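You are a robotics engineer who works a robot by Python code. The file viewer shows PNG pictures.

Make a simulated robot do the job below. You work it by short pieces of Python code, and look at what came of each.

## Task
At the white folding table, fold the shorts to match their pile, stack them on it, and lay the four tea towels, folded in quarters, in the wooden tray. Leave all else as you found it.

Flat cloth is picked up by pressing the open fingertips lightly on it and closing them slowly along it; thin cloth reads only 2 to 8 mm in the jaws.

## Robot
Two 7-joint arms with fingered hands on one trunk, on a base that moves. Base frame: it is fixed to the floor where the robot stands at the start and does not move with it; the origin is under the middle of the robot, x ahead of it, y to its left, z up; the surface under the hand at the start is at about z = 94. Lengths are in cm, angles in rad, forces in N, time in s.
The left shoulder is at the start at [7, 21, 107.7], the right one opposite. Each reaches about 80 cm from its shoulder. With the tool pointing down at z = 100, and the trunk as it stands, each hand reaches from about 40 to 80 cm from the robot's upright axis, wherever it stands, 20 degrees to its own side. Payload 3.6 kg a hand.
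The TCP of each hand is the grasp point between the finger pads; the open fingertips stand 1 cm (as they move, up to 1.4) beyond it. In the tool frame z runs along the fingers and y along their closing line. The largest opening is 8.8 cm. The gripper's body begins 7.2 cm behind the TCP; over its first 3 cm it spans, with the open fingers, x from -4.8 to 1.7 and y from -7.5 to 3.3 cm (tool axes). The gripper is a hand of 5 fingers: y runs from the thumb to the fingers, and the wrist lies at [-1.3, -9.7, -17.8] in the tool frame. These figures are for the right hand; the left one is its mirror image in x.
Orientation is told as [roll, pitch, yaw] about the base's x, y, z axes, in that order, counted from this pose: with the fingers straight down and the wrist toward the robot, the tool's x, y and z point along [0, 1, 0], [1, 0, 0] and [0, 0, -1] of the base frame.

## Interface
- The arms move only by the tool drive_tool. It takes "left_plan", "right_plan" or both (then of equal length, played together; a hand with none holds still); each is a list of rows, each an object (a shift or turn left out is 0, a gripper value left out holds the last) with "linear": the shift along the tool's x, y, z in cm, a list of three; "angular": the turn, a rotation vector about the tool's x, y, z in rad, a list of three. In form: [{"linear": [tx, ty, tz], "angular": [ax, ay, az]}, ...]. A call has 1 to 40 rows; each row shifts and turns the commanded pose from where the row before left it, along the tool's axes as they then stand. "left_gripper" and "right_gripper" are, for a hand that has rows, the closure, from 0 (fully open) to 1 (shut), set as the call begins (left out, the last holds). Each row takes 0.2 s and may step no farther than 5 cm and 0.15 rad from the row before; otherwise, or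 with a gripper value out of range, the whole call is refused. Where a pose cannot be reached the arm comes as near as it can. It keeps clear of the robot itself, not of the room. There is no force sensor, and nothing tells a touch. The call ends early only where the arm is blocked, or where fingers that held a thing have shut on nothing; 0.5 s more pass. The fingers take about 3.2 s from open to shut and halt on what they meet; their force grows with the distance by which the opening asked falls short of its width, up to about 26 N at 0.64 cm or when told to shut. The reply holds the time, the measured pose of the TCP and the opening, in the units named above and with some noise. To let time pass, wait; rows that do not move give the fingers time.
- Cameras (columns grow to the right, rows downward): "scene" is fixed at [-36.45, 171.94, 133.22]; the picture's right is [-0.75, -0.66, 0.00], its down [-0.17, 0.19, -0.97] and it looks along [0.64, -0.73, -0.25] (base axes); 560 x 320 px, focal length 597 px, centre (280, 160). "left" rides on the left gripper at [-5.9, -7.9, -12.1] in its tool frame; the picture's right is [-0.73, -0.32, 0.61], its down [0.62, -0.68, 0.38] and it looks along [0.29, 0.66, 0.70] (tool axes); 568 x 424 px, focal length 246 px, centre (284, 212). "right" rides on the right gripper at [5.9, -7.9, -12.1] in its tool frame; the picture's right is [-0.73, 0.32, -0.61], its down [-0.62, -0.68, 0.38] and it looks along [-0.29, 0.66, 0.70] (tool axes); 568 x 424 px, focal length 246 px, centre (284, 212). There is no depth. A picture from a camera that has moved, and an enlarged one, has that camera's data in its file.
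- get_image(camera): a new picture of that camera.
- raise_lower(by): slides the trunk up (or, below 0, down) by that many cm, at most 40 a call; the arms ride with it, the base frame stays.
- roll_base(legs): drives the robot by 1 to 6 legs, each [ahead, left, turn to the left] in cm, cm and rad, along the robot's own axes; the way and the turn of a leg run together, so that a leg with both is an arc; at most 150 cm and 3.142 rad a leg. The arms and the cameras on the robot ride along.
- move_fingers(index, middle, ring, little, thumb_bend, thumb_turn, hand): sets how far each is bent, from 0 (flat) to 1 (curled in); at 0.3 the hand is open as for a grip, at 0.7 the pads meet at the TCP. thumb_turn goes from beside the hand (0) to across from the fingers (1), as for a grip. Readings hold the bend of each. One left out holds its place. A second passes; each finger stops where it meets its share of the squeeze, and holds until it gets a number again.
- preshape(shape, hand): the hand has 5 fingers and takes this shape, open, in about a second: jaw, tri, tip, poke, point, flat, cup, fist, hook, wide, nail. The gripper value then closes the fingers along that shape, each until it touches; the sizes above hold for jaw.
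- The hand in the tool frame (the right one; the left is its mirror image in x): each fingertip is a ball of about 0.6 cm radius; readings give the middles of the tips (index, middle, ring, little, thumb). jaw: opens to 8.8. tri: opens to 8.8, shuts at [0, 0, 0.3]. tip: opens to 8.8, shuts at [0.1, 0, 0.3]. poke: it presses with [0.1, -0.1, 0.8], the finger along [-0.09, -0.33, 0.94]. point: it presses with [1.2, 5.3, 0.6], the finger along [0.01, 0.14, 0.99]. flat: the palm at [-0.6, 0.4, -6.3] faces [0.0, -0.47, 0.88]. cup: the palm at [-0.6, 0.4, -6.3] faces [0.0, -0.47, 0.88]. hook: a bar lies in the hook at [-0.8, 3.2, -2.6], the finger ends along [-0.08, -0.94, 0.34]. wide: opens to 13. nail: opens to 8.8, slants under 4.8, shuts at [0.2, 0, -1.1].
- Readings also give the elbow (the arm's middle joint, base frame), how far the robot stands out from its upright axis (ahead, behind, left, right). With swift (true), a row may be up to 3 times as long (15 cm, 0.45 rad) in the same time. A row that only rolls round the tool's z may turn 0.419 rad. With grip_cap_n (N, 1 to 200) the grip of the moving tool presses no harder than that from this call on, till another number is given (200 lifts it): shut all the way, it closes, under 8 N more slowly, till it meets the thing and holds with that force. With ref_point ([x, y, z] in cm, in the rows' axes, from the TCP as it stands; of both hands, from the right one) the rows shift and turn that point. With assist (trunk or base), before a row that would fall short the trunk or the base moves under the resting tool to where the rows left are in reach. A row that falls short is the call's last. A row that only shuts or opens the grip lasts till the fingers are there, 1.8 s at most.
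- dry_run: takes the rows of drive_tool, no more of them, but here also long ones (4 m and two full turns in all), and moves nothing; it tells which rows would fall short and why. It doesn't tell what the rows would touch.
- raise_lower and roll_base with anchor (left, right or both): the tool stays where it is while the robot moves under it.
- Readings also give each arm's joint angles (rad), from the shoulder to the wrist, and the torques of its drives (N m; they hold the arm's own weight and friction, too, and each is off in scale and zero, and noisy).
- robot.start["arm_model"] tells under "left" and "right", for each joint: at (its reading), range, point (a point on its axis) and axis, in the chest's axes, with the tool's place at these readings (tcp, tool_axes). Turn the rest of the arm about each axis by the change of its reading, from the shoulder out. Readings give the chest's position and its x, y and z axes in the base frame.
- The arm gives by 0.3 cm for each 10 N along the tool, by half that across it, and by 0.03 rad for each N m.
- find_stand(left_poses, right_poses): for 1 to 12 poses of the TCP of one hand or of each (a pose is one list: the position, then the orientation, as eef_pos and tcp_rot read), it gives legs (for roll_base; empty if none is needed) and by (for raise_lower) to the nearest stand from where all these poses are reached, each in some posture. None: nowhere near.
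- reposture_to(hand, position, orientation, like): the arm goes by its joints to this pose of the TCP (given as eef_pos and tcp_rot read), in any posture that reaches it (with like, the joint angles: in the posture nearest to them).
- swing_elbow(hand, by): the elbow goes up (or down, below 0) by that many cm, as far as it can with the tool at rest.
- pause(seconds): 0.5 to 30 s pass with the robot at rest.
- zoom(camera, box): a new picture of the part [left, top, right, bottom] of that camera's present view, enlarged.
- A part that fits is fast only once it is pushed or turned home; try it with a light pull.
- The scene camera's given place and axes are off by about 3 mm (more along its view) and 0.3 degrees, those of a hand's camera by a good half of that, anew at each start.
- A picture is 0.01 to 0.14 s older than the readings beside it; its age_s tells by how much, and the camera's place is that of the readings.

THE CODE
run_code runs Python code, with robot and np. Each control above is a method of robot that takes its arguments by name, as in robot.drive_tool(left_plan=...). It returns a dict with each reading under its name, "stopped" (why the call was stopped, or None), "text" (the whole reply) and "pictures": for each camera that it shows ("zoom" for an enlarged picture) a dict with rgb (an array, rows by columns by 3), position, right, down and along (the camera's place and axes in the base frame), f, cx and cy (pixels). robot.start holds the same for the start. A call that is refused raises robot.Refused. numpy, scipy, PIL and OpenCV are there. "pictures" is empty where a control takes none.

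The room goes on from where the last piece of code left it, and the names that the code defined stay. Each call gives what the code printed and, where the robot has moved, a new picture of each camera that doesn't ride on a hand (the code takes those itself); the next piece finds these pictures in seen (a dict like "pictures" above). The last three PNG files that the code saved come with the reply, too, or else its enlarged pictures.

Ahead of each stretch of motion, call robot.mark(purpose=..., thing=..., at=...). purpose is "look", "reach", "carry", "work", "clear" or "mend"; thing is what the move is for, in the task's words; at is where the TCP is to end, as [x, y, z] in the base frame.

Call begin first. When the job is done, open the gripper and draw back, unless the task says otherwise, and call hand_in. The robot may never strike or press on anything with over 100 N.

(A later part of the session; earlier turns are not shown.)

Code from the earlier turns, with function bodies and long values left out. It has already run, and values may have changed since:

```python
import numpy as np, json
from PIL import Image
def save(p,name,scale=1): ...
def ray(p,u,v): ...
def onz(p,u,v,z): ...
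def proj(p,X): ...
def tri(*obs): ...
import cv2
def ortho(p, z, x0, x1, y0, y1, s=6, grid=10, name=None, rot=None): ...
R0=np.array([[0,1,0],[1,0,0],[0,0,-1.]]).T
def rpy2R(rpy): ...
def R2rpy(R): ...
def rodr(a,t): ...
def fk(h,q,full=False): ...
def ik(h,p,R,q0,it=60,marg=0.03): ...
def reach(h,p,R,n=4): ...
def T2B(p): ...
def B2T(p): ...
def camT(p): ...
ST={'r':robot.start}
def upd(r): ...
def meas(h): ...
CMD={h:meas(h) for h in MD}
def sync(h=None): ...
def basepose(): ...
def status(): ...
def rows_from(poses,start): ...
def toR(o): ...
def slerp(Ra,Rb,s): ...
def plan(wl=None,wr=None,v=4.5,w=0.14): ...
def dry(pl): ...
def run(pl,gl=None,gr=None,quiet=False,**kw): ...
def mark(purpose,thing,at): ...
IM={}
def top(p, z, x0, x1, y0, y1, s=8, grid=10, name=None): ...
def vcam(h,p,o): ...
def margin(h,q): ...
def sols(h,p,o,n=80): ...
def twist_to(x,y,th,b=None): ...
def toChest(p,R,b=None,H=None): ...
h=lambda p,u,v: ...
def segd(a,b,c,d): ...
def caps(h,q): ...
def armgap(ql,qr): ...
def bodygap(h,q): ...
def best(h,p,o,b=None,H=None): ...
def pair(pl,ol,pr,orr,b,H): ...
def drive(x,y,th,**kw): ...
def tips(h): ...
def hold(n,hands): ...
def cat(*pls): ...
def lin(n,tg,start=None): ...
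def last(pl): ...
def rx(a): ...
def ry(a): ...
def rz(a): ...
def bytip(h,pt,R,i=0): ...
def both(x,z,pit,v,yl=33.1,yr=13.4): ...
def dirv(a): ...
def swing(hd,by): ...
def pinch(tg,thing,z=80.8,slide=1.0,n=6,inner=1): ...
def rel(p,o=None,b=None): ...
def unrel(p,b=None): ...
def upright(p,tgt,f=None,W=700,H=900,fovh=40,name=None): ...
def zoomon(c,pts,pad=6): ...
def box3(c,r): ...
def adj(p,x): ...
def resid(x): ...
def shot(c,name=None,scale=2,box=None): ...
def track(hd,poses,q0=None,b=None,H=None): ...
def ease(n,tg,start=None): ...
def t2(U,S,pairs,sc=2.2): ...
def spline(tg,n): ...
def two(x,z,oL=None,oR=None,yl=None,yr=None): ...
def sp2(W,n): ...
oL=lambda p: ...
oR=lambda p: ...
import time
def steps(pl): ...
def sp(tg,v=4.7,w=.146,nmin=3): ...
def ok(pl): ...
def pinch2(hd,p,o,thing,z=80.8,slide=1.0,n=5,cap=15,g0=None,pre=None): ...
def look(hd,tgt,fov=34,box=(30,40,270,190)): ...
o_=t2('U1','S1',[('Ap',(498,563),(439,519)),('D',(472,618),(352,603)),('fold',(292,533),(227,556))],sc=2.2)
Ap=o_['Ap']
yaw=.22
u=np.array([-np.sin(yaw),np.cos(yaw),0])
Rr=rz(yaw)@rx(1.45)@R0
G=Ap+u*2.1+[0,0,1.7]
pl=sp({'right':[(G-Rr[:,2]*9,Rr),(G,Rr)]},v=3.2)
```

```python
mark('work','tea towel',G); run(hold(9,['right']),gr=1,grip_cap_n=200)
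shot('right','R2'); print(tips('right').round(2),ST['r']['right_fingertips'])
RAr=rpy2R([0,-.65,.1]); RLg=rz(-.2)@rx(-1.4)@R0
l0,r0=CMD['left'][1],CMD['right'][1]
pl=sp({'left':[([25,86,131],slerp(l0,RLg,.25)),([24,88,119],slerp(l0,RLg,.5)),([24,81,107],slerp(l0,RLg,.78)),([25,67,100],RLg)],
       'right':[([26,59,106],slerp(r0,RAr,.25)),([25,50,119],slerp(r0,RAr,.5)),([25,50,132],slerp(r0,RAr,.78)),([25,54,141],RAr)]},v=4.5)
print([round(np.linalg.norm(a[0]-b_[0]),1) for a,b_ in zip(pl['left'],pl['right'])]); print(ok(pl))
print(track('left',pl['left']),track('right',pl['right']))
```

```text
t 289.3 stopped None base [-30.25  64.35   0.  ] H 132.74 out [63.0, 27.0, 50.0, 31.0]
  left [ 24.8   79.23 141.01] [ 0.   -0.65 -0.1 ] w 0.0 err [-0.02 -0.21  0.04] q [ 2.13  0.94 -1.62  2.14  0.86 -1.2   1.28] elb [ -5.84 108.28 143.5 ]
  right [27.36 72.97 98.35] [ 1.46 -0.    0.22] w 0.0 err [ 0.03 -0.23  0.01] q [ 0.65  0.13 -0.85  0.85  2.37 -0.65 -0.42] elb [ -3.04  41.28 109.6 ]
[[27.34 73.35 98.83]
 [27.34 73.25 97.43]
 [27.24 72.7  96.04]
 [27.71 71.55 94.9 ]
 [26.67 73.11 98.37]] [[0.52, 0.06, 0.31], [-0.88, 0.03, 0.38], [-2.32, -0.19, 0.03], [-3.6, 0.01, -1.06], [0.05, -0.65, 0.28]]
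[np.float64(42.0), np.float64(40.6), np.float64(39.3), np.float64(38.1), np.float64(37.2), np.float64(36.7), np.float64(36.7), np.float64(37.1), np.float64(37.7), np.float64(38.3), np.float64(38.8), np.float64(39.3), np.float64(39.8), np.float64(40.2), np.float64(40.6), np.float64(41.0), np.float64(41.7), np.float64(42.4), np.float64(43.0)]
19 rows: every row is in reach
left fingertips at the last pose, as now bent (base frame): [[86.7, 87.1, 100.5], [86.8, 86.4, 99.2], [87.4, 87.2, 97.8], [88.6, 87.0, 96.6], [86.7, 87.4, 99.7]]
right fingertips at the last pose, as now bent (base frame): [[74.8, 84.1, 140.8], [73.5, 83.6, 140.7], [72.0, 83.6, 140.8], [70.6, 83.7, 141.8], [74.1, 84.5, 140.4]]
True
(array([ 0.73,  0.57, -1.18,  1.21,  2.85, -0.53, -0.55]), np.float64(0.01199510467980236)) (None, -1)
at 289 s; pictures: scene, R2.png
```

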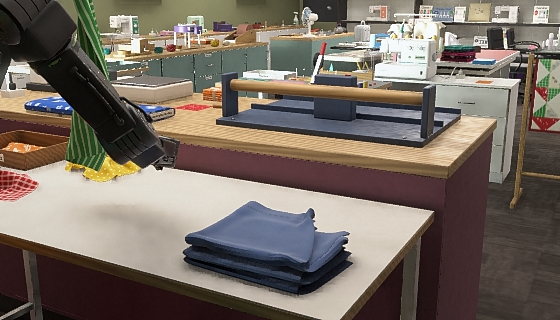

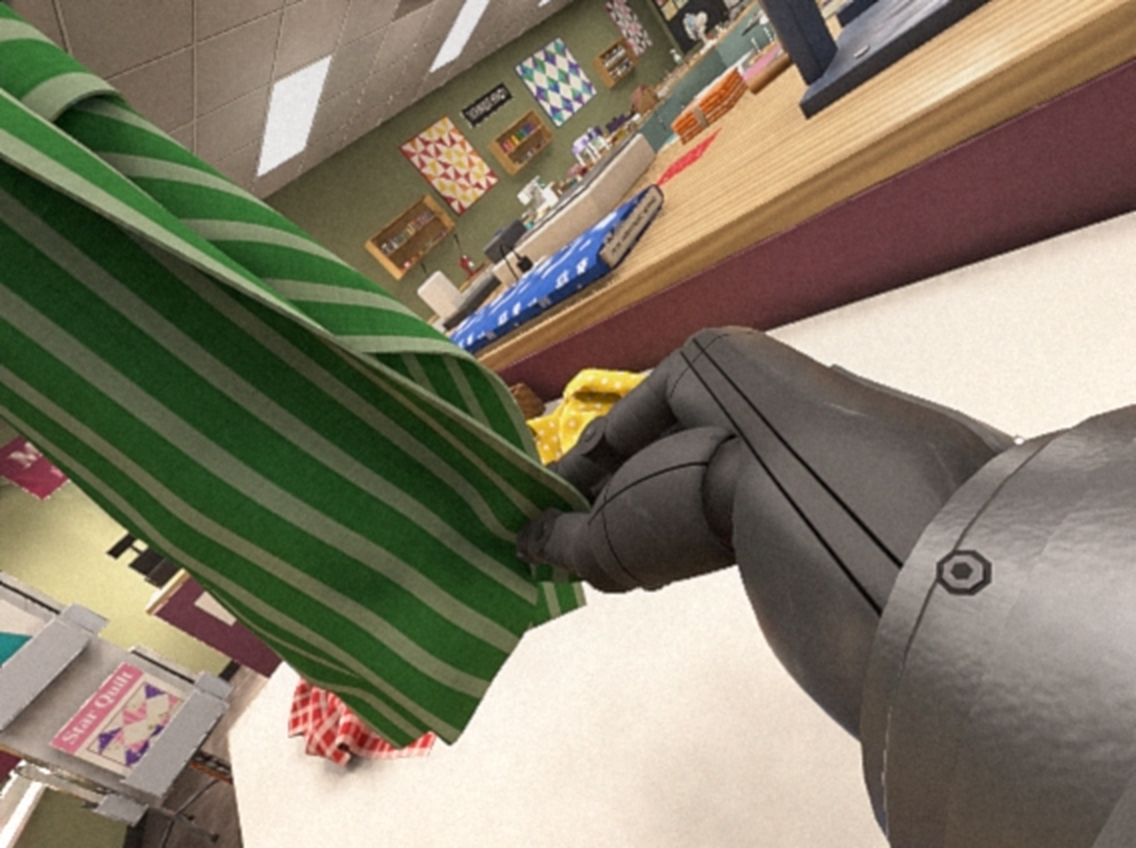

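```python
RAr=rpy2R([.1,-.7,.1]); RLg=rz(-.2)@rx(-1.35)@R0
pl=sp({'left':[([25,87,131],slerp(l0,RLg,.25)),([24,89,119],slerp(l0,RLg,.5)),([24,83,107],slerp(l0,RLg,.78)),([25,70,100.5],RLg)],
       'right':[([26,59,106],slerp(r0,RAr,.25)),([25,51,119],slerp(r0,RAr,.5)),([25,52,132],slerp(r0,RAr,.78)),([25,57,141],RAr)]},v=4.2)
if ok(pl):
    mark('work','tea towel',[25,57,141])
    if run(pl):
        shot('left','L2'); shot('scene','S2',2.2,[20,0,300,200])
```

```text
20 rows: every row is in reach
left fingertips at the last pose, as now bent (base frame): [[89.6, 87.7, 101.0], [89.8, 87.0, 99.7], [90.4, 87.8, 98.3], [91.7, 87.6, 97.3], [89.7, 88.0, 100.2]]
right fingertips at the last pose, as now bent (base frame): [[77.7, 84.8, 140.9], [76.5, 84.2, 140.7], [75.0, 84.1, 140.6], [73.5, 84.1, 141.5], [77.1, 85.1, 140.4]]
t 294.2 stopped None base [-30.25  64.35   0.  ] H 132.7 out [60.0, 27.0, 44.0, 46.0]
  left [ 24.98  69.75 100.55] [-1.35 -0.   -0.2 ] w 0.0 err [-0.02 -0.25  0.05] q [ 0.61  0.61 -0.95  1.29  2.47 -0.59 -0.3 ] elb [ -6.65 100.78 111.9 ]
  right [ 25.01  56.58 141.02] [ 0.1 -0.7  0.1] w 0.0 err [ 0.01 -0.42  0.02] q [ 1.77  0.73 -1.24  2.12  0.68 -1.37  1.28] elb [  0.72  24.6  138.5 ]
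at 295 s; pictures: scene, L2.png, S2.png
```

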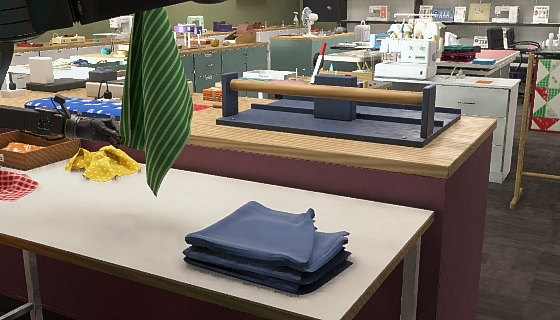

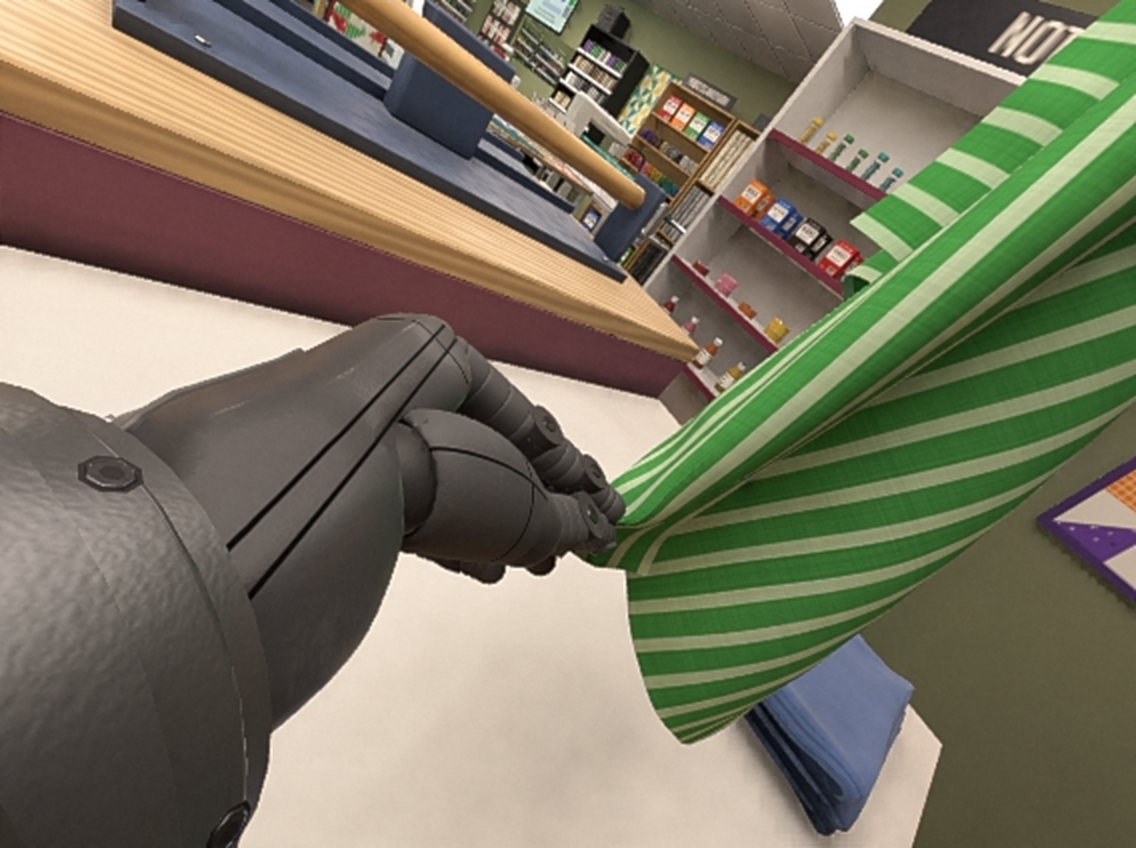

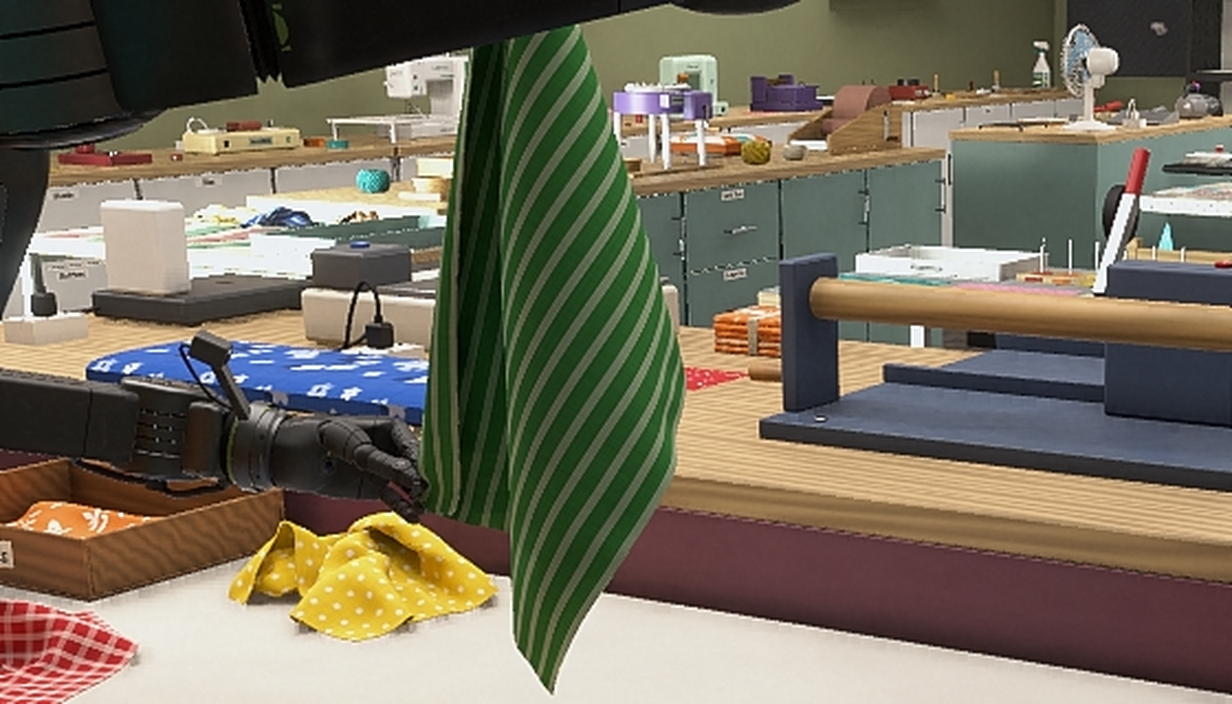

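```python
status()
p0=CMD['left'][0]
a=cat(lin(3,{'left':(p0+[0,.3,-.3],None)}))
a=cat(a,ease(6,{'left':([25.5,77,99],None)},last(a)))
if ok(a):
    mark('clear','tea towel',[25.5,77,99]); run(a,gl=.42)
    time.sleep(2.5)
    look('left',[25,62,97],24,(90,90,230,180))
```

```text
t 294.2 stopped None base [-30.25  64.35   0.  ] H 132.7 out [60.0, 27.0, 44.0, 46.0]
  left [ 24.98  69.75 100.55] [-1.35 -0.   -0.2 ] w 0.0 err [-0.02 -0.25  0.05] q [ 0.61  0.61 -0.95  1.29  2.47 -0.59 -0.3 ] elb [ -6.65 100.78 111.9 ]
  right [ 25.01  56.58 141.02] [ 0.1 -0.7  0.1] w 0.0 err [ 0.01 -0.42  0.02] q [ 1.77  0.73 -1.24  2.12  0.68 -1.37  1.28] elb [  0.72  24.6  138.5 ]
9 rows: every row is in reach
left fingertips at the last pose, as now bent (base frame): [[96.6, 88.7, 99.5], [96.8, 88.0, 98.2], [97.4, 88.8, 96.8], [98.6, 88.6, 95.7], [96.6, 89.0, 98.8]]
t 300.1 stopped None base [-30.25  64.35   0.  ] H 132.73 out [62.0, 27.0, 45.0, 46.0]
  left [25.48 76.8  99.04] [-1.35 -0.   -0.2 ] w 4.93 err [-0.02 -0.2   0.04] q [ 0.55  0.63 -0.79  1.14  2.45 -0.81 -0.36] elb [ -7.79 101.64 111.7 ]
  right [ 25.01  56.58 141.03] [ 0.1 -0.7  0.1] w 0.0 err [ 0.01 -0.42  0.03] q [ 1.77  0.74 -1.24  2.12  0.68 -1.37  1.28] elb [  0.72  24.6  138.5 ]
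at 304 s; pictures: scene, L1.png, U1.png, S1.png
```

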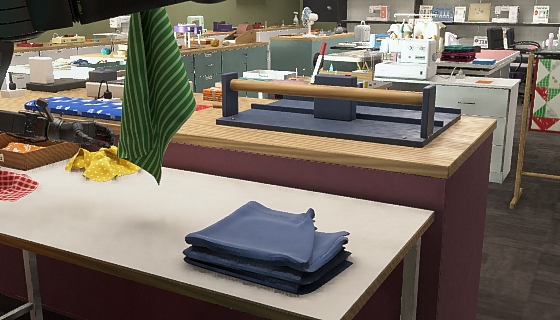

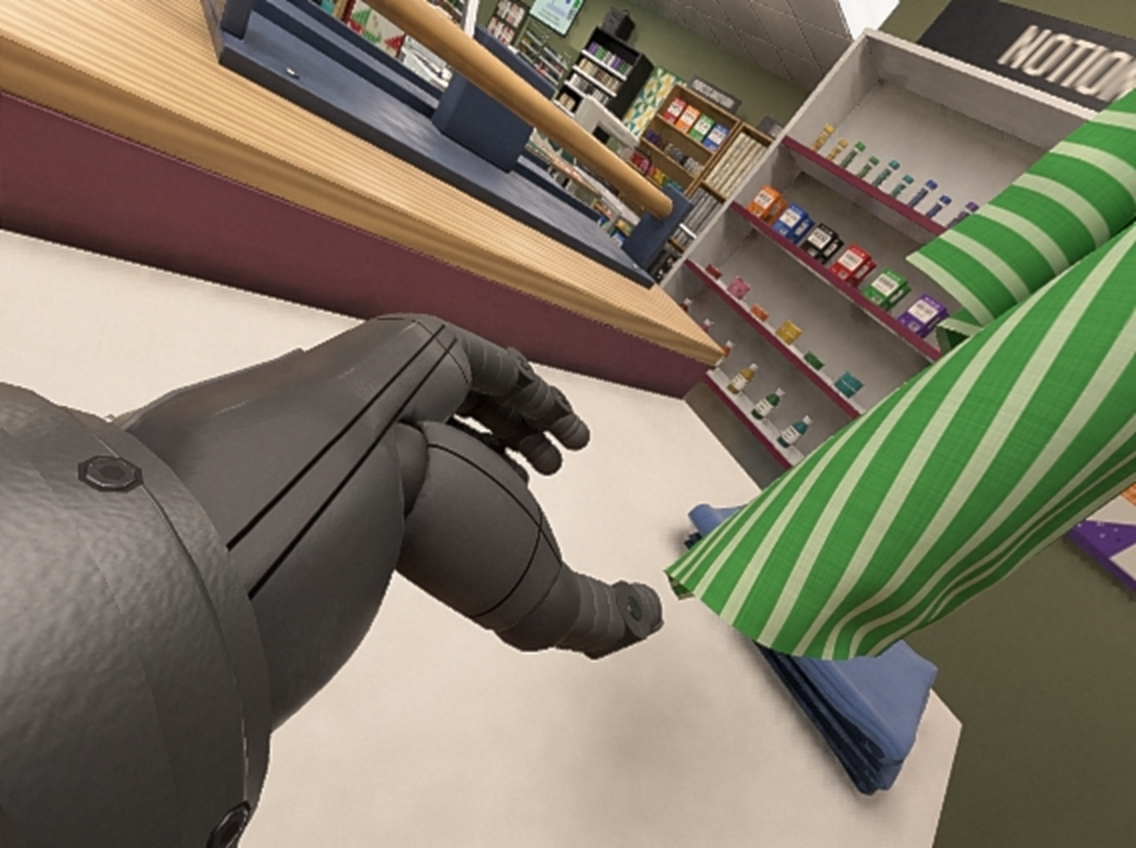

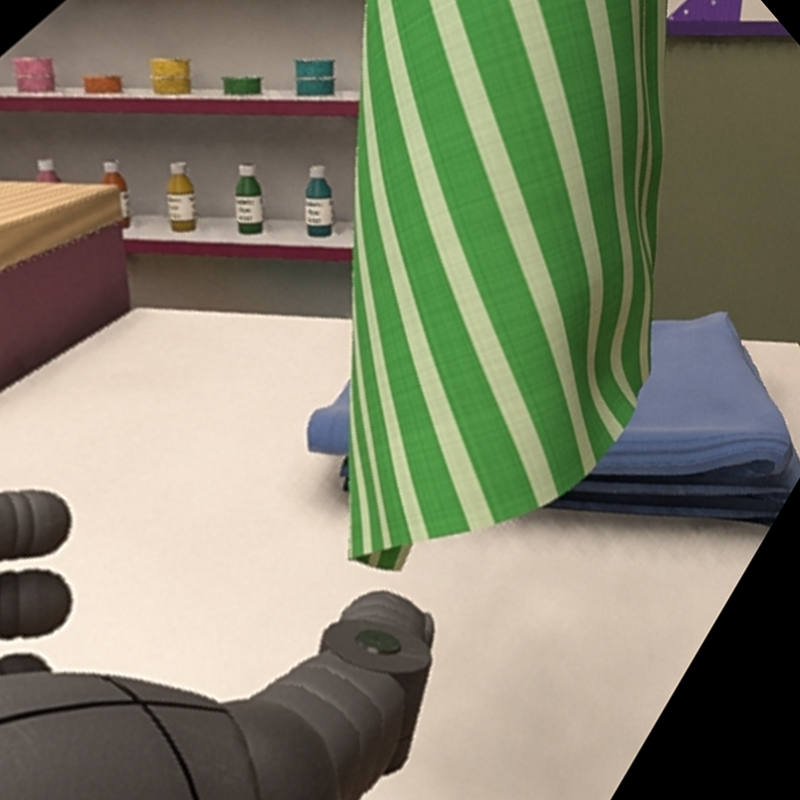

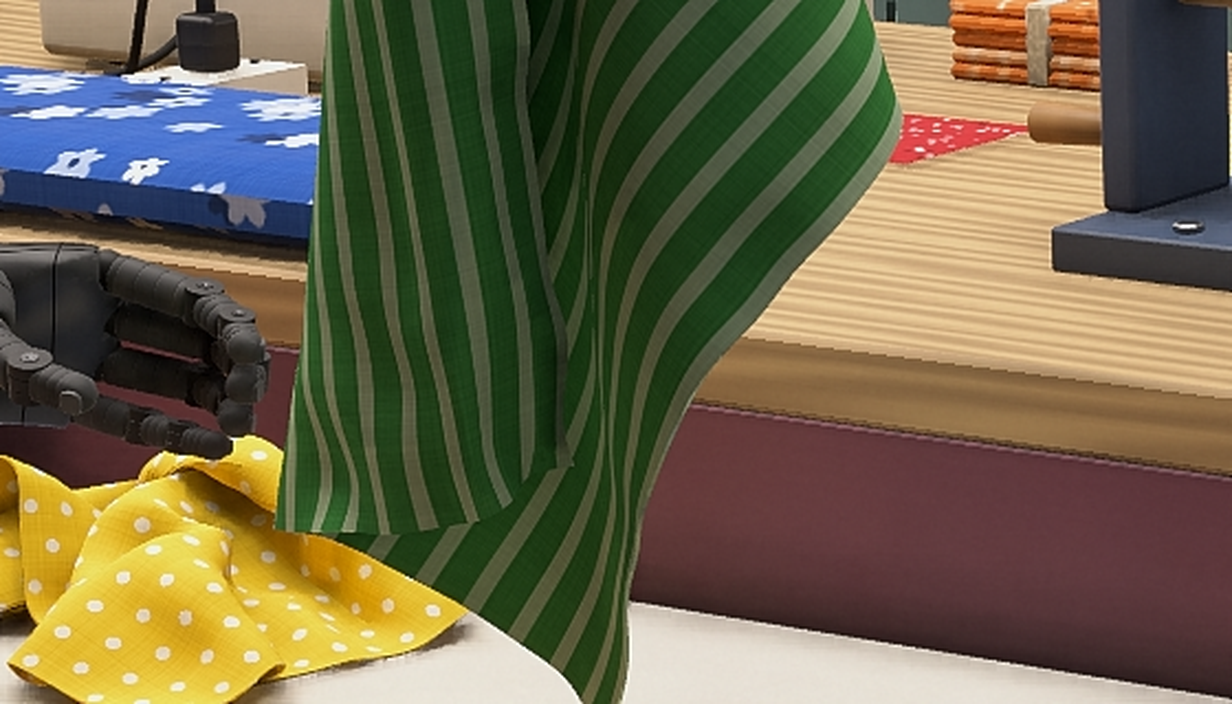

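```python
Ss=[(565,466),(527,480),(503,503),(468,522),(427,529),(383,532),(353,532),(320,530),(290,530),(275,528)]
Us=[(648,385),(640,405),(622,430),(590,470),(547,503),(480,528),(417,540),(385,548),(365,553),(350,557)]
Hd=meas('right')[0]; print('scene cam',IM['S1']['position'])
for i,s_ in enumerate(Ss):
    o1,d1=ray(IM['S1'],s_[0]/2.2,s_[1]/2.2)
    row=[]
    for j,u_ in enumerate(Us):
        X,e=tri((IM['U1'],*u_),(IM['S1'],s_[0]/2.2,s_[1]/2.2))
        if e[0]<.3: row.append((j,X.round(1).tolist(),e[0],round(float(np.linalg.norm(X-Hd)),1)))
    print(i,row)
shot('right','R1')
```

```text
scene cam [-84.32 -36.07 133.22]
0 []
1 []
2 []
3 []
4 []
5 [(0, [17.8, 60.2, 97.5], 0.12, 44.3), (7, [24.6, 66.8, 94.9], 0.27, 47.2), (8, [25.0, 67.1, 94.9], 0.2, 47.4), (9, [25.3, 67.4, 94.8], 0.15, 47.5)]
6 [(0, [17.7, 61.2, 97.6], 0.13, 44.3), (1, [18.0, 61.6, 97.3], 0.06, 44.6), (2, [18.6, 62.4, 96.9], 0.24, 45.0), (6, [23.6, 67.0, 95.3], 0.12, 47.0), (7, [24.3, 67.6, 95.1], 0.0, 47.2), (8, [24.7, 67.9, 95.1], 0.07, 47.3), (9, [25.0, 68.1, 95.0], 0.12, 47.5)]
7 [(1, [17.9, 62.7, 97.4], 0.19, 44.6), (2, [18.5, 63.4, 97.1], 0.02, 44.9), (3, [19.4, 64.5, 96.5], 0.22, 45.5), (4, [20.5, 65.6, 96.1], 0.29, 46.1), (5, [22.0, 66.9, 95.7], 0.12, 46.6), (6, [23.3, 67.9, 95.5], 0.15, 46.9), (7, [24.0, 68.4, 95.4], 0.26, 47.2)]
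8 [(2, [18.4, 64.3, 97.2], 0.28, 45.0), (3, [19.3, 65.3, 96.7], 0.05, 45.6), (4, [20.4, 66.4, 96.2], 0.02, 46.1), (5, [21.8, 67.7, 95.9], 0.15, 46.6)]
9 [(3, [19.2, 65.8, 96.8], 0.16, 45.6), (4, [20.3, 66.9, 96.4], 0.1, 46.1), (5, [21.7, 68.1, 96.0], 0.26, 46.6)]
at 305 s; pictures: R1.png
```

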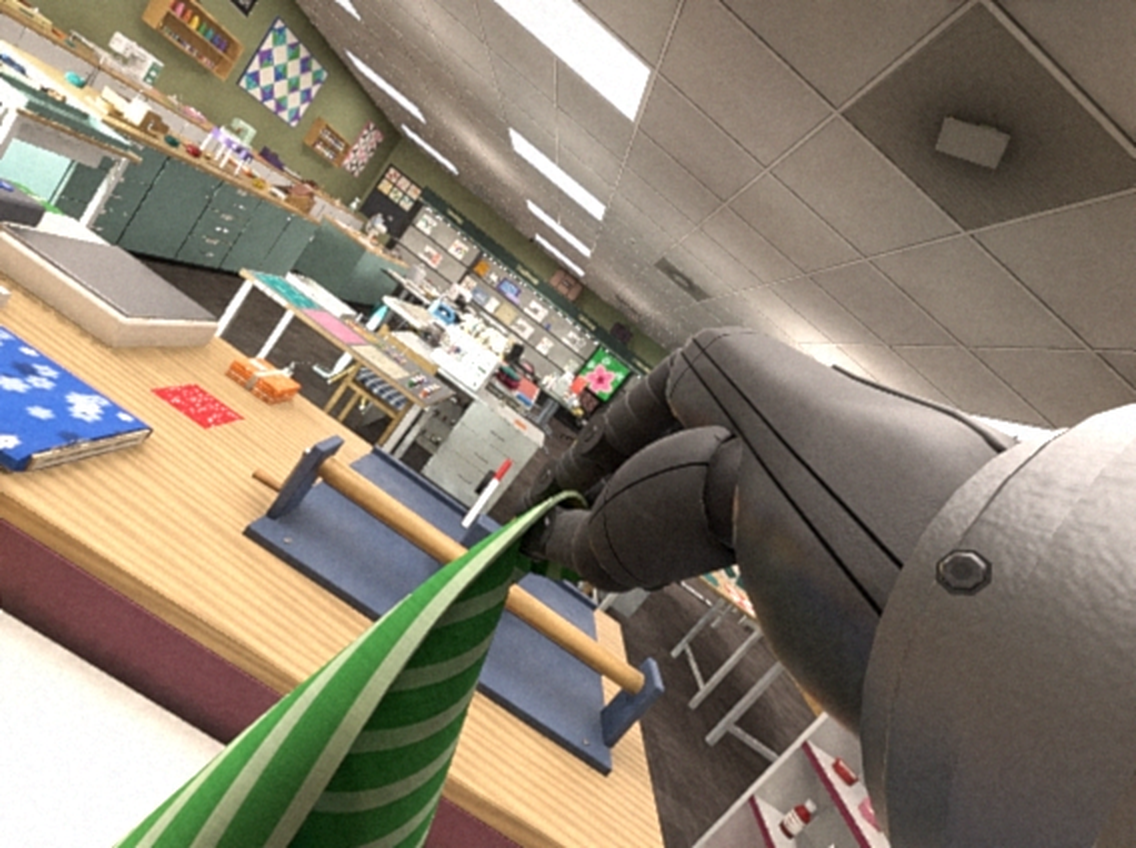

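```python
A0=np.array([16.3,51.2,99.5]); H0_,RH0=CMD['right']; res=[]
for hx,hy in [(4,62),(10,62),(10,70),(16,66),(4,72),(16,74),(10,78),(22,70)]:
  for psi in [1.5,1.8,2.1,2.4]:
    Hh=np.array([hx,hy,141.]); RHh=rz(psi)@RH0
    qr,mr=track('right',lin(10,{'right':(Hh,RHh)})['right'])
    if qr is None: continue
    Ac=Hh+rz(psi)@(A0-H0_)
    for da in (0,.35):
      for rl in (-1.45,-1.2):
        a_=psi-.15-np.pi+da; RLg=rz(a_)@rx(rl)@R0
        ql,ml=track('left',lin(8,{'left':(Ac+RLg[:,2]*2+[0,0,1.7],RLg)})['left'])
        if ql is not None: res.append((round(float(min(margin('right',qr).min(),margin('left',ql).min())),2),round(float(mr),2),round(float(ml),2),hx,hy,psi,da,rl,round(a_,2),round(float(armgap(ql,qr)),1)))
for x in sorted(res,reverse=True)[:22]: print(x)
```

```text
(0.22, 0.22, 0.22, 4, 62, 1.8, 0.35, -1.2, -1.14, 26.0)
(0.12, 0.12, 0.38, 4, 72, 2.1, 0.35, -1.2, -0.84, 22.7)
(0.12, 0.12, 0.23, 4, 72, 2.1, 0.35, -1.45, -0.84, 22.7)
(0.11, 0.2, 0.11, 4, 72, 1.8, 0.35, -1.2, -1.14, 21.7)
(0.06, 0.22, 0.06, 4, 62, 1.8, 0.35, -1.45, -1.14, 25.5)
(0.01, 0.01, 0.45, 4, 62, 2.1, 0.35, -1.2, -0.84, 27.9)
(0.01, 0.01, 0.39, 4, 62, 2.1, 0.35, -1.45, -0.84, 27.8)
(0.01, 0.01, 0.08, 4, 62, 2.1, 0, -1.2, -1.19, 25.5)
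(0.0, 0.22, 0.0, 10, 70, 1.8, 0.35, -1.2, -1.14, 22.1)
(0.0, 0.2, 0.0, 4, 72, 1.8, 0.35, -1.45, -1.14, 21.2)
(0.0, 0.18, 0.0, 4, 62, 1.5, 0.35, -1.2, -1.44, 22.1)
(0.0, 0.16, 0.0, 4, 72, 1.5, 0.35, -1.2, -1.44, 18.5)
(0.0, 0.14, 0.0, 10, 62, 1.8, 0.35, -1.2, -1.14, 23.0)
(0.0, 0.12, 0.0, 4, 72, 2.1, 0, -1.2, -1.19, 21.0)
(0.0, 0.01, 0.0, 4, 62, 2.1, 0, -1.45, -1.19, 23.2)
(0.0, 0.0, 0.26, 10, 70, 2.1, 0.35, -1.2, -0.84, 26.3)
(0.0, 0.0, 0.12, 10, 78, 2.1, 0.35, -1.2, -0.84, 23.5)
(0.0, 0.0, 0.09, 10, 70, 2.1, 0.35, -1.45, -0.84, 25.8)
(0.0, 0.0, 0.0, 10, 78, 2.1, 0.35, -1.45, -0.84, 22.2)
at 305 s; pictures: none, as the robot has not moved
```

```python
psi=2.0; Hh=np.array([5,66,141.]); RHh=rz(psi)@RH0; Ac=Hh+rz(psi)@(A0-H0_)
RLg=rz(-.9)@rx(-1.25)@R0; pre=Ac-RLg[:,2]*9+[0,0,1]
print(Ac,pre)
pl=ease(24,{'right':(Hh,RHh),'left':(pre,RLg)}); print(steps(pl))
if ok(cat(pl,lin(3,{'right':(None,None),'left':(Ac+RLg[:,2]*2+[0,0,1.7],None)},last(pl)))):
    mark('reach','tea towel',pre)
    if run(pl):
        time.sleep(2.6)
        look('left',Ac+[-2,0,0],26,(20,80,200,200))
```

```text
[13.89 60.5  99.5 ] [ 20.58  65.81 103.34]
(np.float64(1.4313314411308702), 0.1305261922200517)
27 rows: every row is in reach
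left fingertips at the last pose, as now bent (base frame): [[74.4, 95.5, 100.9], [74.8, 95.2, 99.6], [75.3, 94.7, 98.4], [76.4, 94.1, 97.5], [78.7, 100.3, 100.5]]
right fingertips at the last pose, as now bent (base frame): [[81.6, 106.8, 140.9], [82.7, 105.8, 140.7], [83.3, 104.6, 140.7], [83.9, 103.2, 141.6], [81.5, 106.1, 140.6]]
t 310.7 stopped None base [-30.25  64.35   0.  ] H 132.44 out [63.0, 27.0, 37.0, 41.0]
  left [ 20.59  65.52 103.29] [-1.25  0.   -0.9 ] w 4.93 err [ 0.   -0.29 -0.05] q [ 0.91  0.35 -1.04  0.88  2.29 -1.33 -0.35] elb [  1.09  93.48 115.4 ]
  right [  5.08  65.58 141.03] [ 0.1 -0.7  2.1] w 0.0 err [ 0.08 -0.42  0.03] q [ 1.44  0.48 -0.86  1.71  2.56 -1.29 -0.69] elb [  4.91  30.76 130.6 ]
at 312 s; pictures: scene, L1.png, U1.png, S1.png
```

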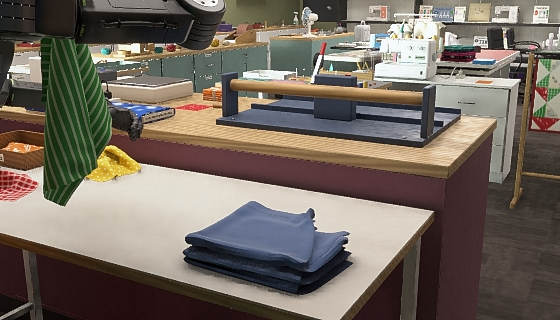

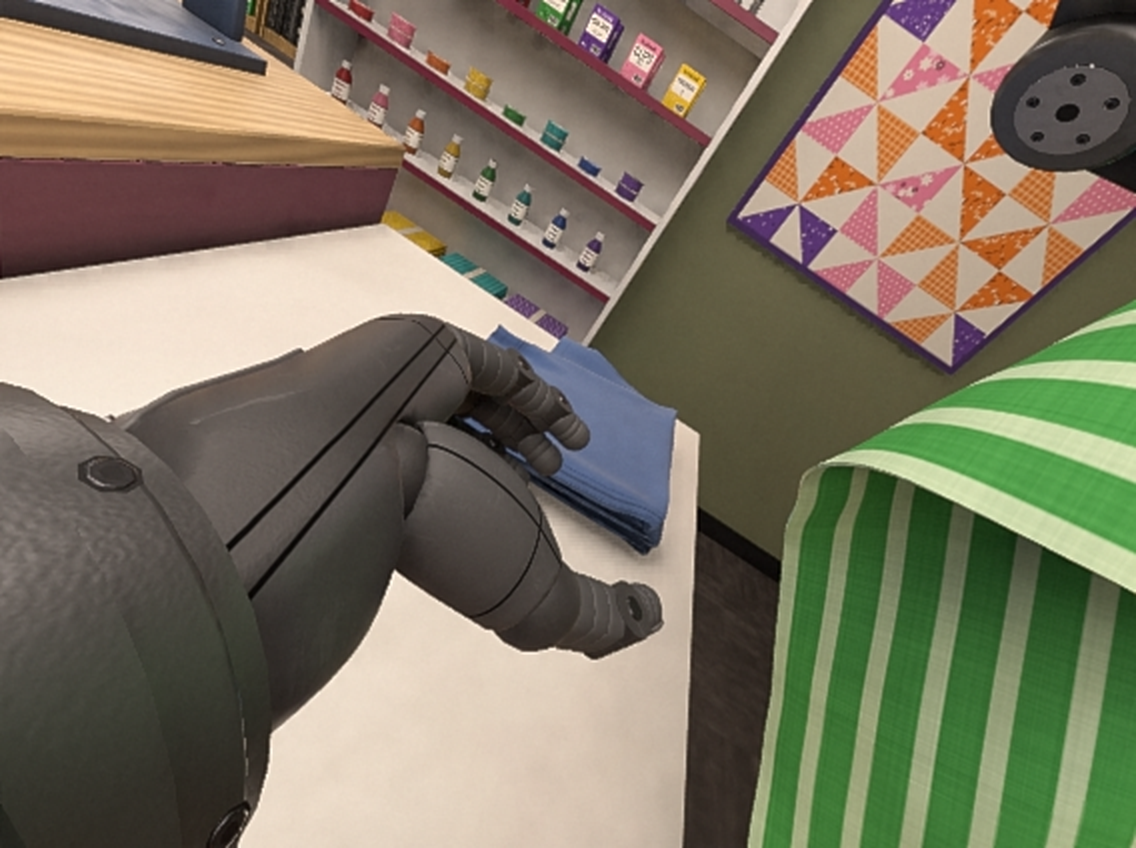

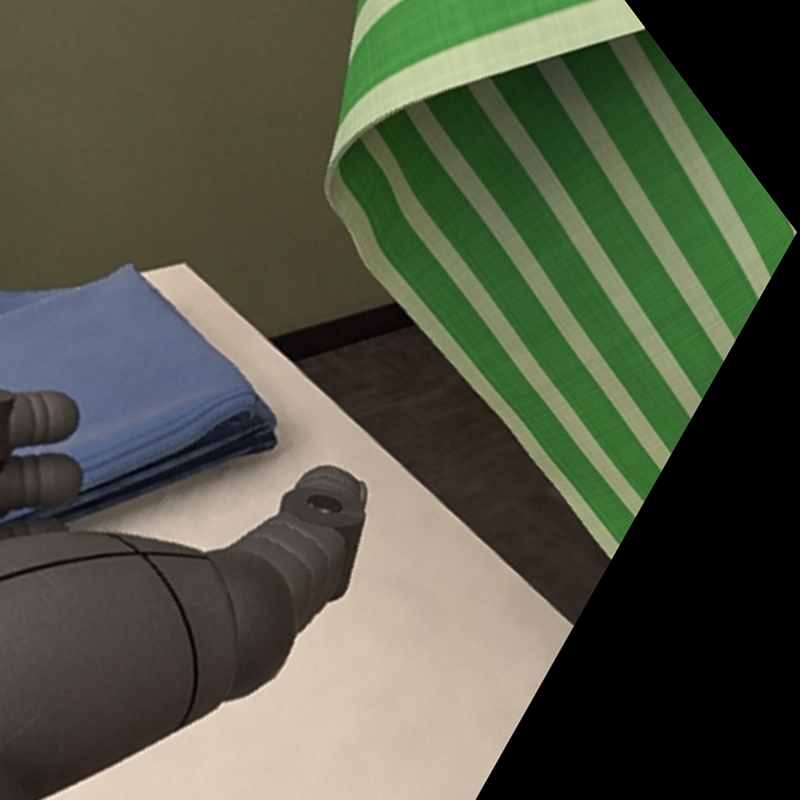

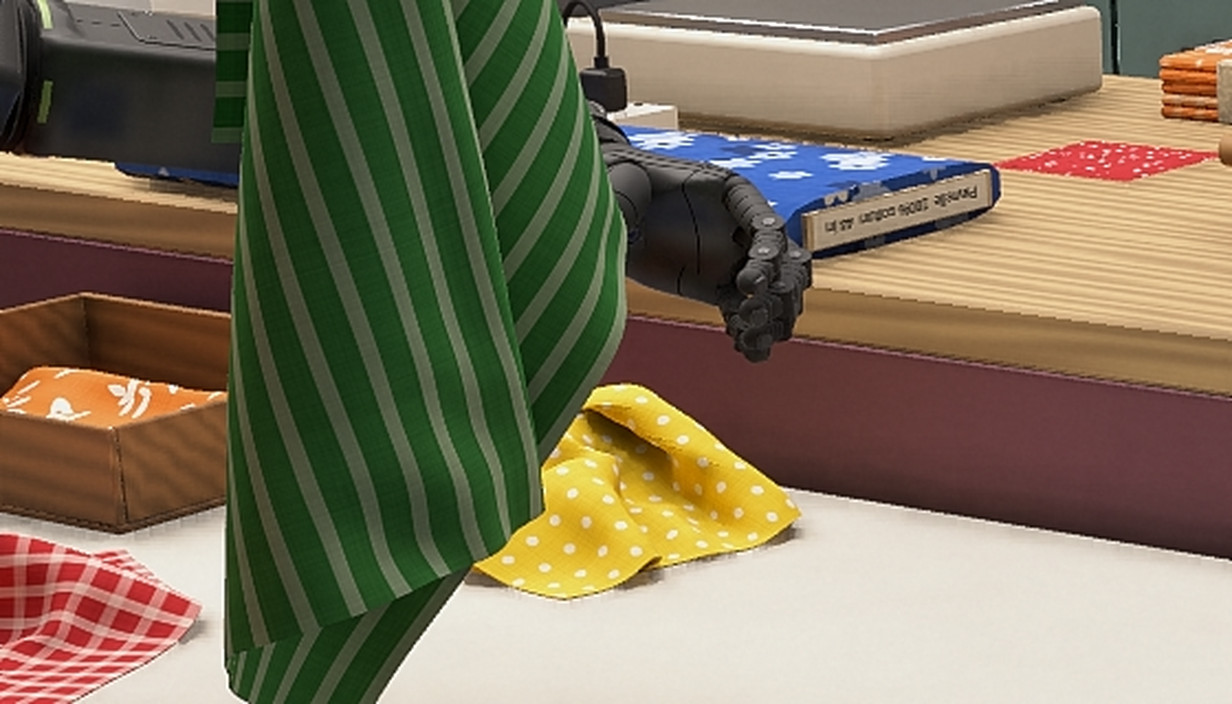

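```python
ims=[]
for i in range(4):
    z=shot('scene',box=[10,20,150,220]); ims.append(np.array(z['rgb'])); time.sleep(.6)
print(ims[0].shape)
Image.fromarray(np.hstack([cv2.resize(i,None,fx=2,fy=2,interpolation=cv2.INTER_CUBIC) for i in ims]).astype(np.uint8)).save('seq.png')
shot('right','R1'); status()
```

```text
(320, 560, 3)
t 310.7 stopped None base [-30.25  64.35   0.  ] H 132.44 out [63.0, 27.0, 37.0, 41.0]
  left [ 20.59  65.52 103.29] [-1.25  0.   -0.9 ] w 4.93 err [ 0.   -0.29 -0.05] q [ 0.91  0.35 -1.04  0.88  2.29 -1.33 -0.35] elb [  1.09  93.48 115.4 ]
  right [  5.08  65.58 141.03] [ 0.1 -0.7  2.1] w 0.0 err [ 0.08 -0.42  0.03] q [ 1.44  0.48 -0.86  1.71  2.56 -1.29 -0.69] elb [  4.91  30.76 130.6 ]
at 312 s; pictures: R1.png
```

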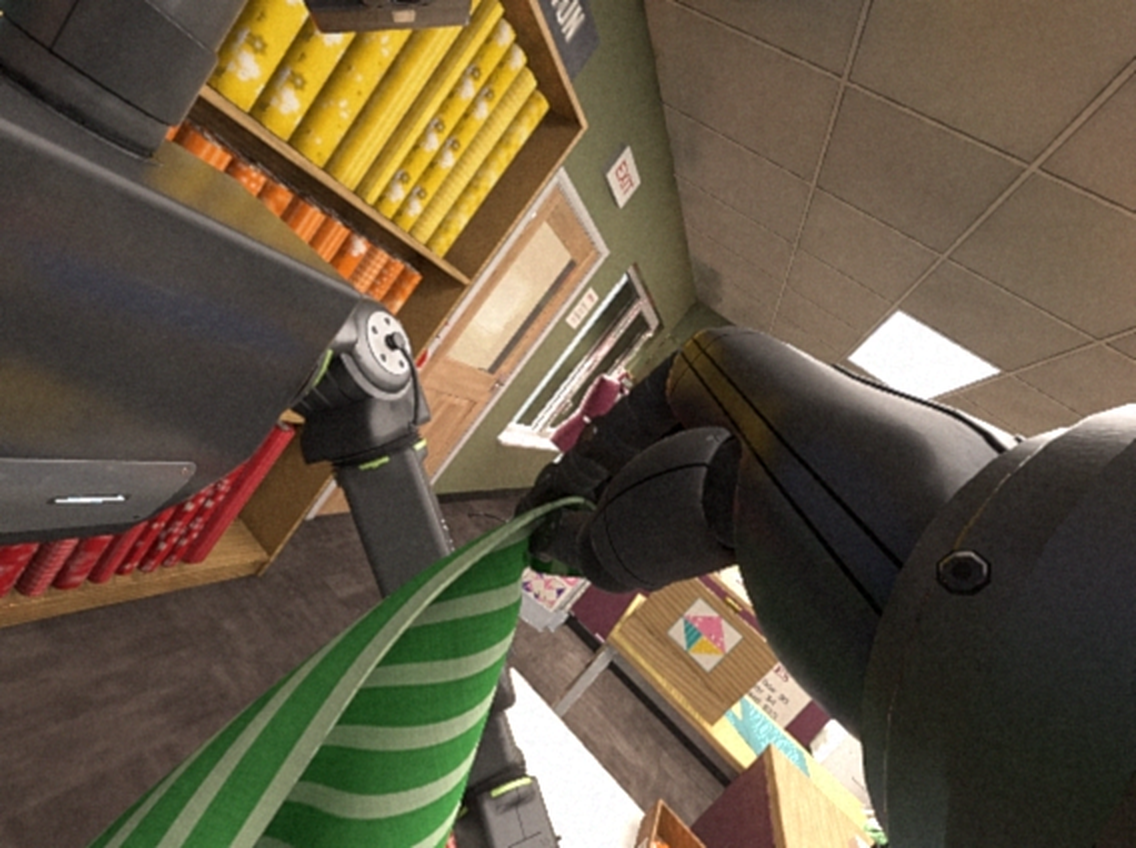

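```python
ims=[]
for i in range(3):
    upd(robot.pause(seconds=1.0)); z=shot('scene',box=[10,50,200,220]); ims.append(np.array(z['rgb']))
Image.fromarray(np.hstack([i[:,60:480] for i in ims]).astype(np.uint8)).save('seq.png')
shot('left','L1')
```

```text
at 315 s; pictures: scene, seq.png, L1.png
```

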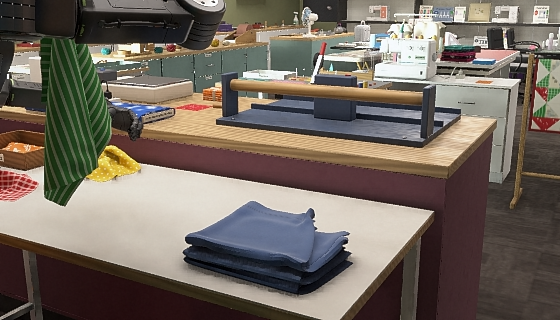

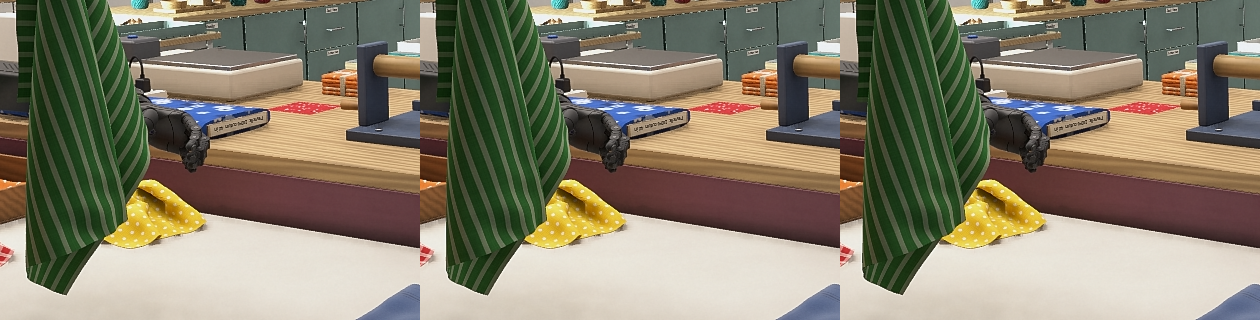

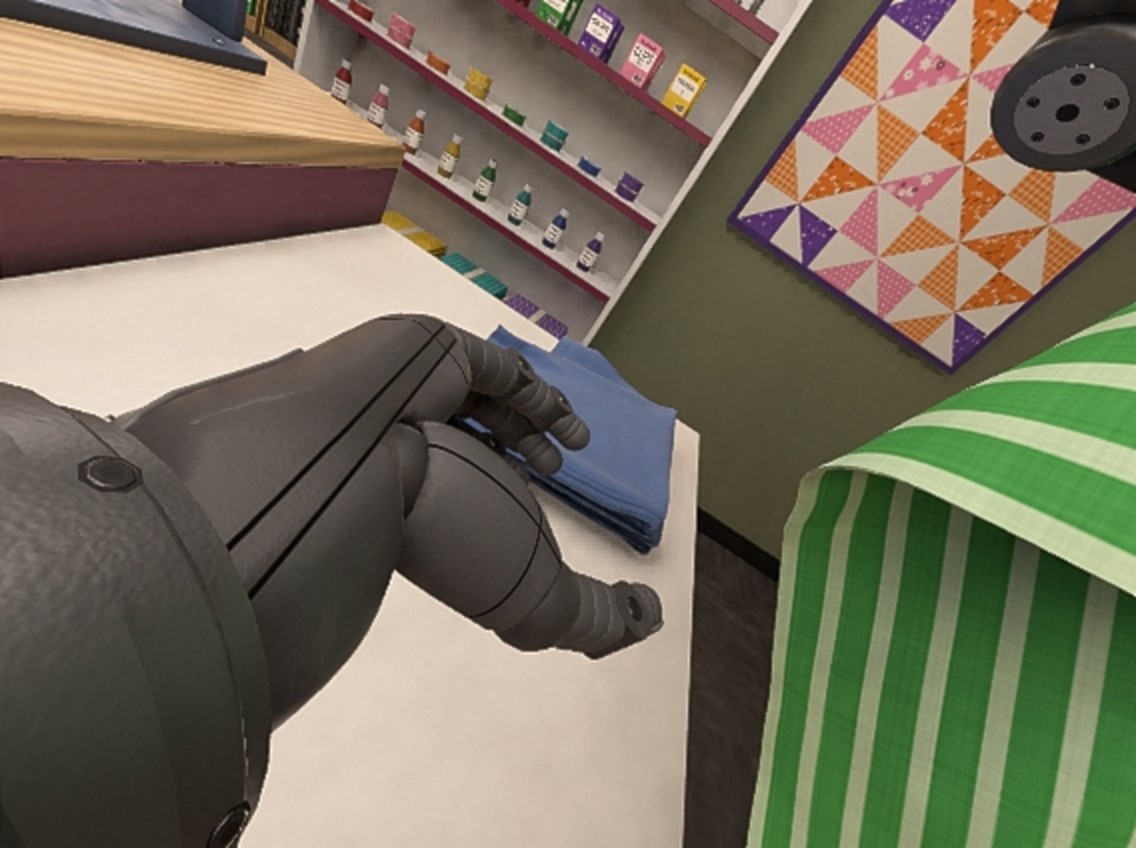

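```python
p=shot('scene','S1',2.2,[25,120,145,210])
Hd=meas('right')[0]
def along(p,u,v,Hd,Ls=(43,44,45)):
    o1,d1=ray(p,u,v); out=[]
    for L_ in Ls:
        b_=d1@(Hd-o1); c_=b_*b_-np.sum((Hd-o1)**2)+L_*L_
        out.append([(o1+d1*(b_+s*np.sqrt(c_))).round(1).tolist() for s in (-1,1)] if c_>0 else None)
    return out
IM['Sx']=p
pS=shot('scene',box=[20,80,200,200])
print(along(pS,543/2.2,512/2.2,Hd))
print(along(pS,226/2.2,668/2.2,Hd,(46,47,48)))
print(along(pS,213/2.2,142/2.2,Hd,(28,29,30)))
print(tri(h(IM['L1'],810,475),(pS,625/2.2,260/2.2)))
```

```text
[[[-2.2, 50.1, 101.6], [5.3, 57.9, 98.7]], [[-5.7, 46.4, 102.9], [8.8, 61.6, 97.3]], [[-8.1, 43.9, 103.8], [11.2, 64.1, 96.4]]]
[None, [[-9.0, 58.1, 96.8], [-7.5, 60.0, 96.1]], [[-14.1, 51.7, 99.3], [-2.4, 66.4, 93.6]]]
[None, [[-2.8, 63.6, 113.2], [-0.0, 67.0, 112.5]], [[-6.4, 59.2, 114.1], [3.6, 71.4, 111.6]]]
(array([ 13.75,  60.75, 106.55]), [0.42, 0.42])
at 315 s; pictures: S1.png
```

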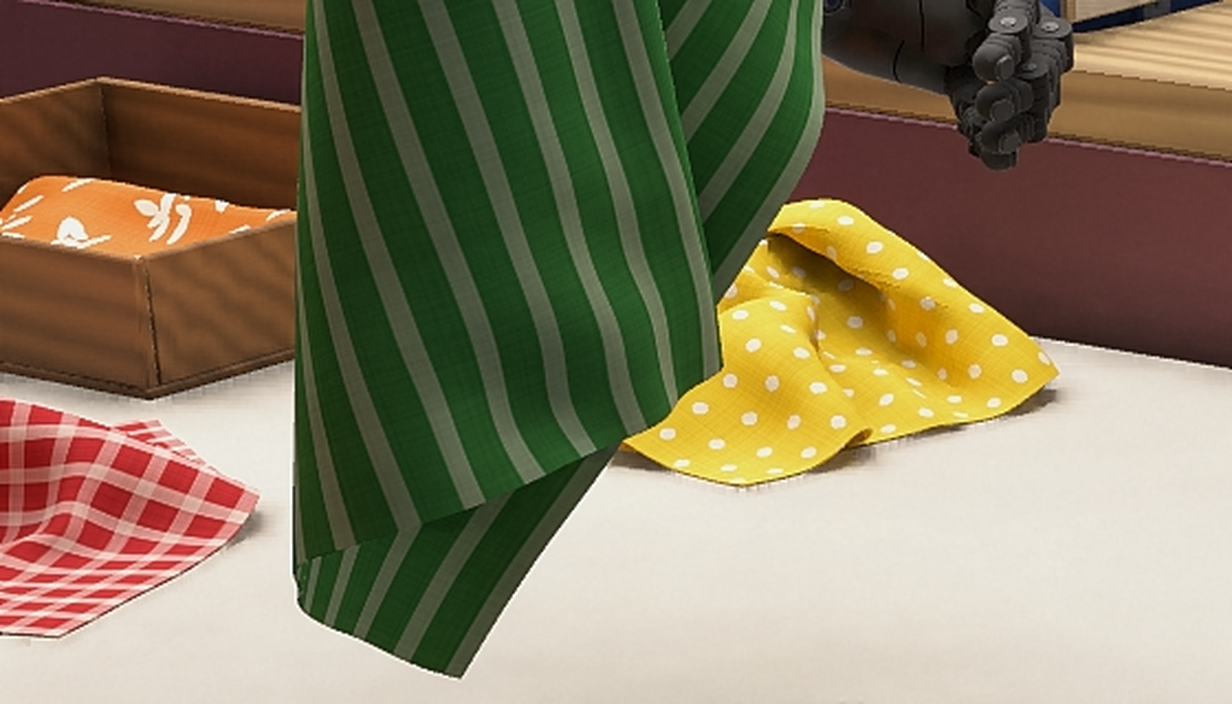

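```python
p0,R_=CMD['right']
pl={'right':[(p0+[0,0,dz],R_) for dz in (4,0,4,0,2,2)]}
if ok(pl):
    mark('mend','tea towel',p0+[0,0,2]); run(pl)
    ims=[]
    for i in range(3):
        z=shot('scene',box=[10,50,200,220]); ims.append(np.array(z['rgb'])); time.sleep(.9)
    Image.fromarray(np.hstack([i[:,60:480] for i in ims]).astype(np.uint8)).save('seq.png')
    shot('left','L1')
```

```text
6 rows: every row is in reach
right fingertips at the last pose, as now bent (base frame): [[81.5, 106.8, 142.8], [82.8, 106.0, 142.8], [83.3, 104.6, 142.7], [83.9, 103.2, 143.6], [81.9, 106.0, 142.7]]
t 316.4 stopped None base [-30.25  64.35   0.  ] H 132.62 out [63.0, 27.0, 37.0, 41.0]
  left [ 20.57  65.54 103.29] [-1.25  0.   -0.9 ] w 4.93 err [-0.01 -0.27 -0.05] q [ 0.91  0.35 -1.04  0.88  2.29 -1.33 -0.35] elb [  1.07  93.39 115.6 ]
  right [  5.04  65.72 143.05] [ 0.1 -0.7  2.1] w 0.0 err [ 0.04 -0.28  0.05] q [ 1.49  0.47 -0.85  1.68  2.58 -1.3  -0.67] elb [  5.12  31.22 132.1 ]
at 317 s; pictures: scene, seq.png, L1.png
```

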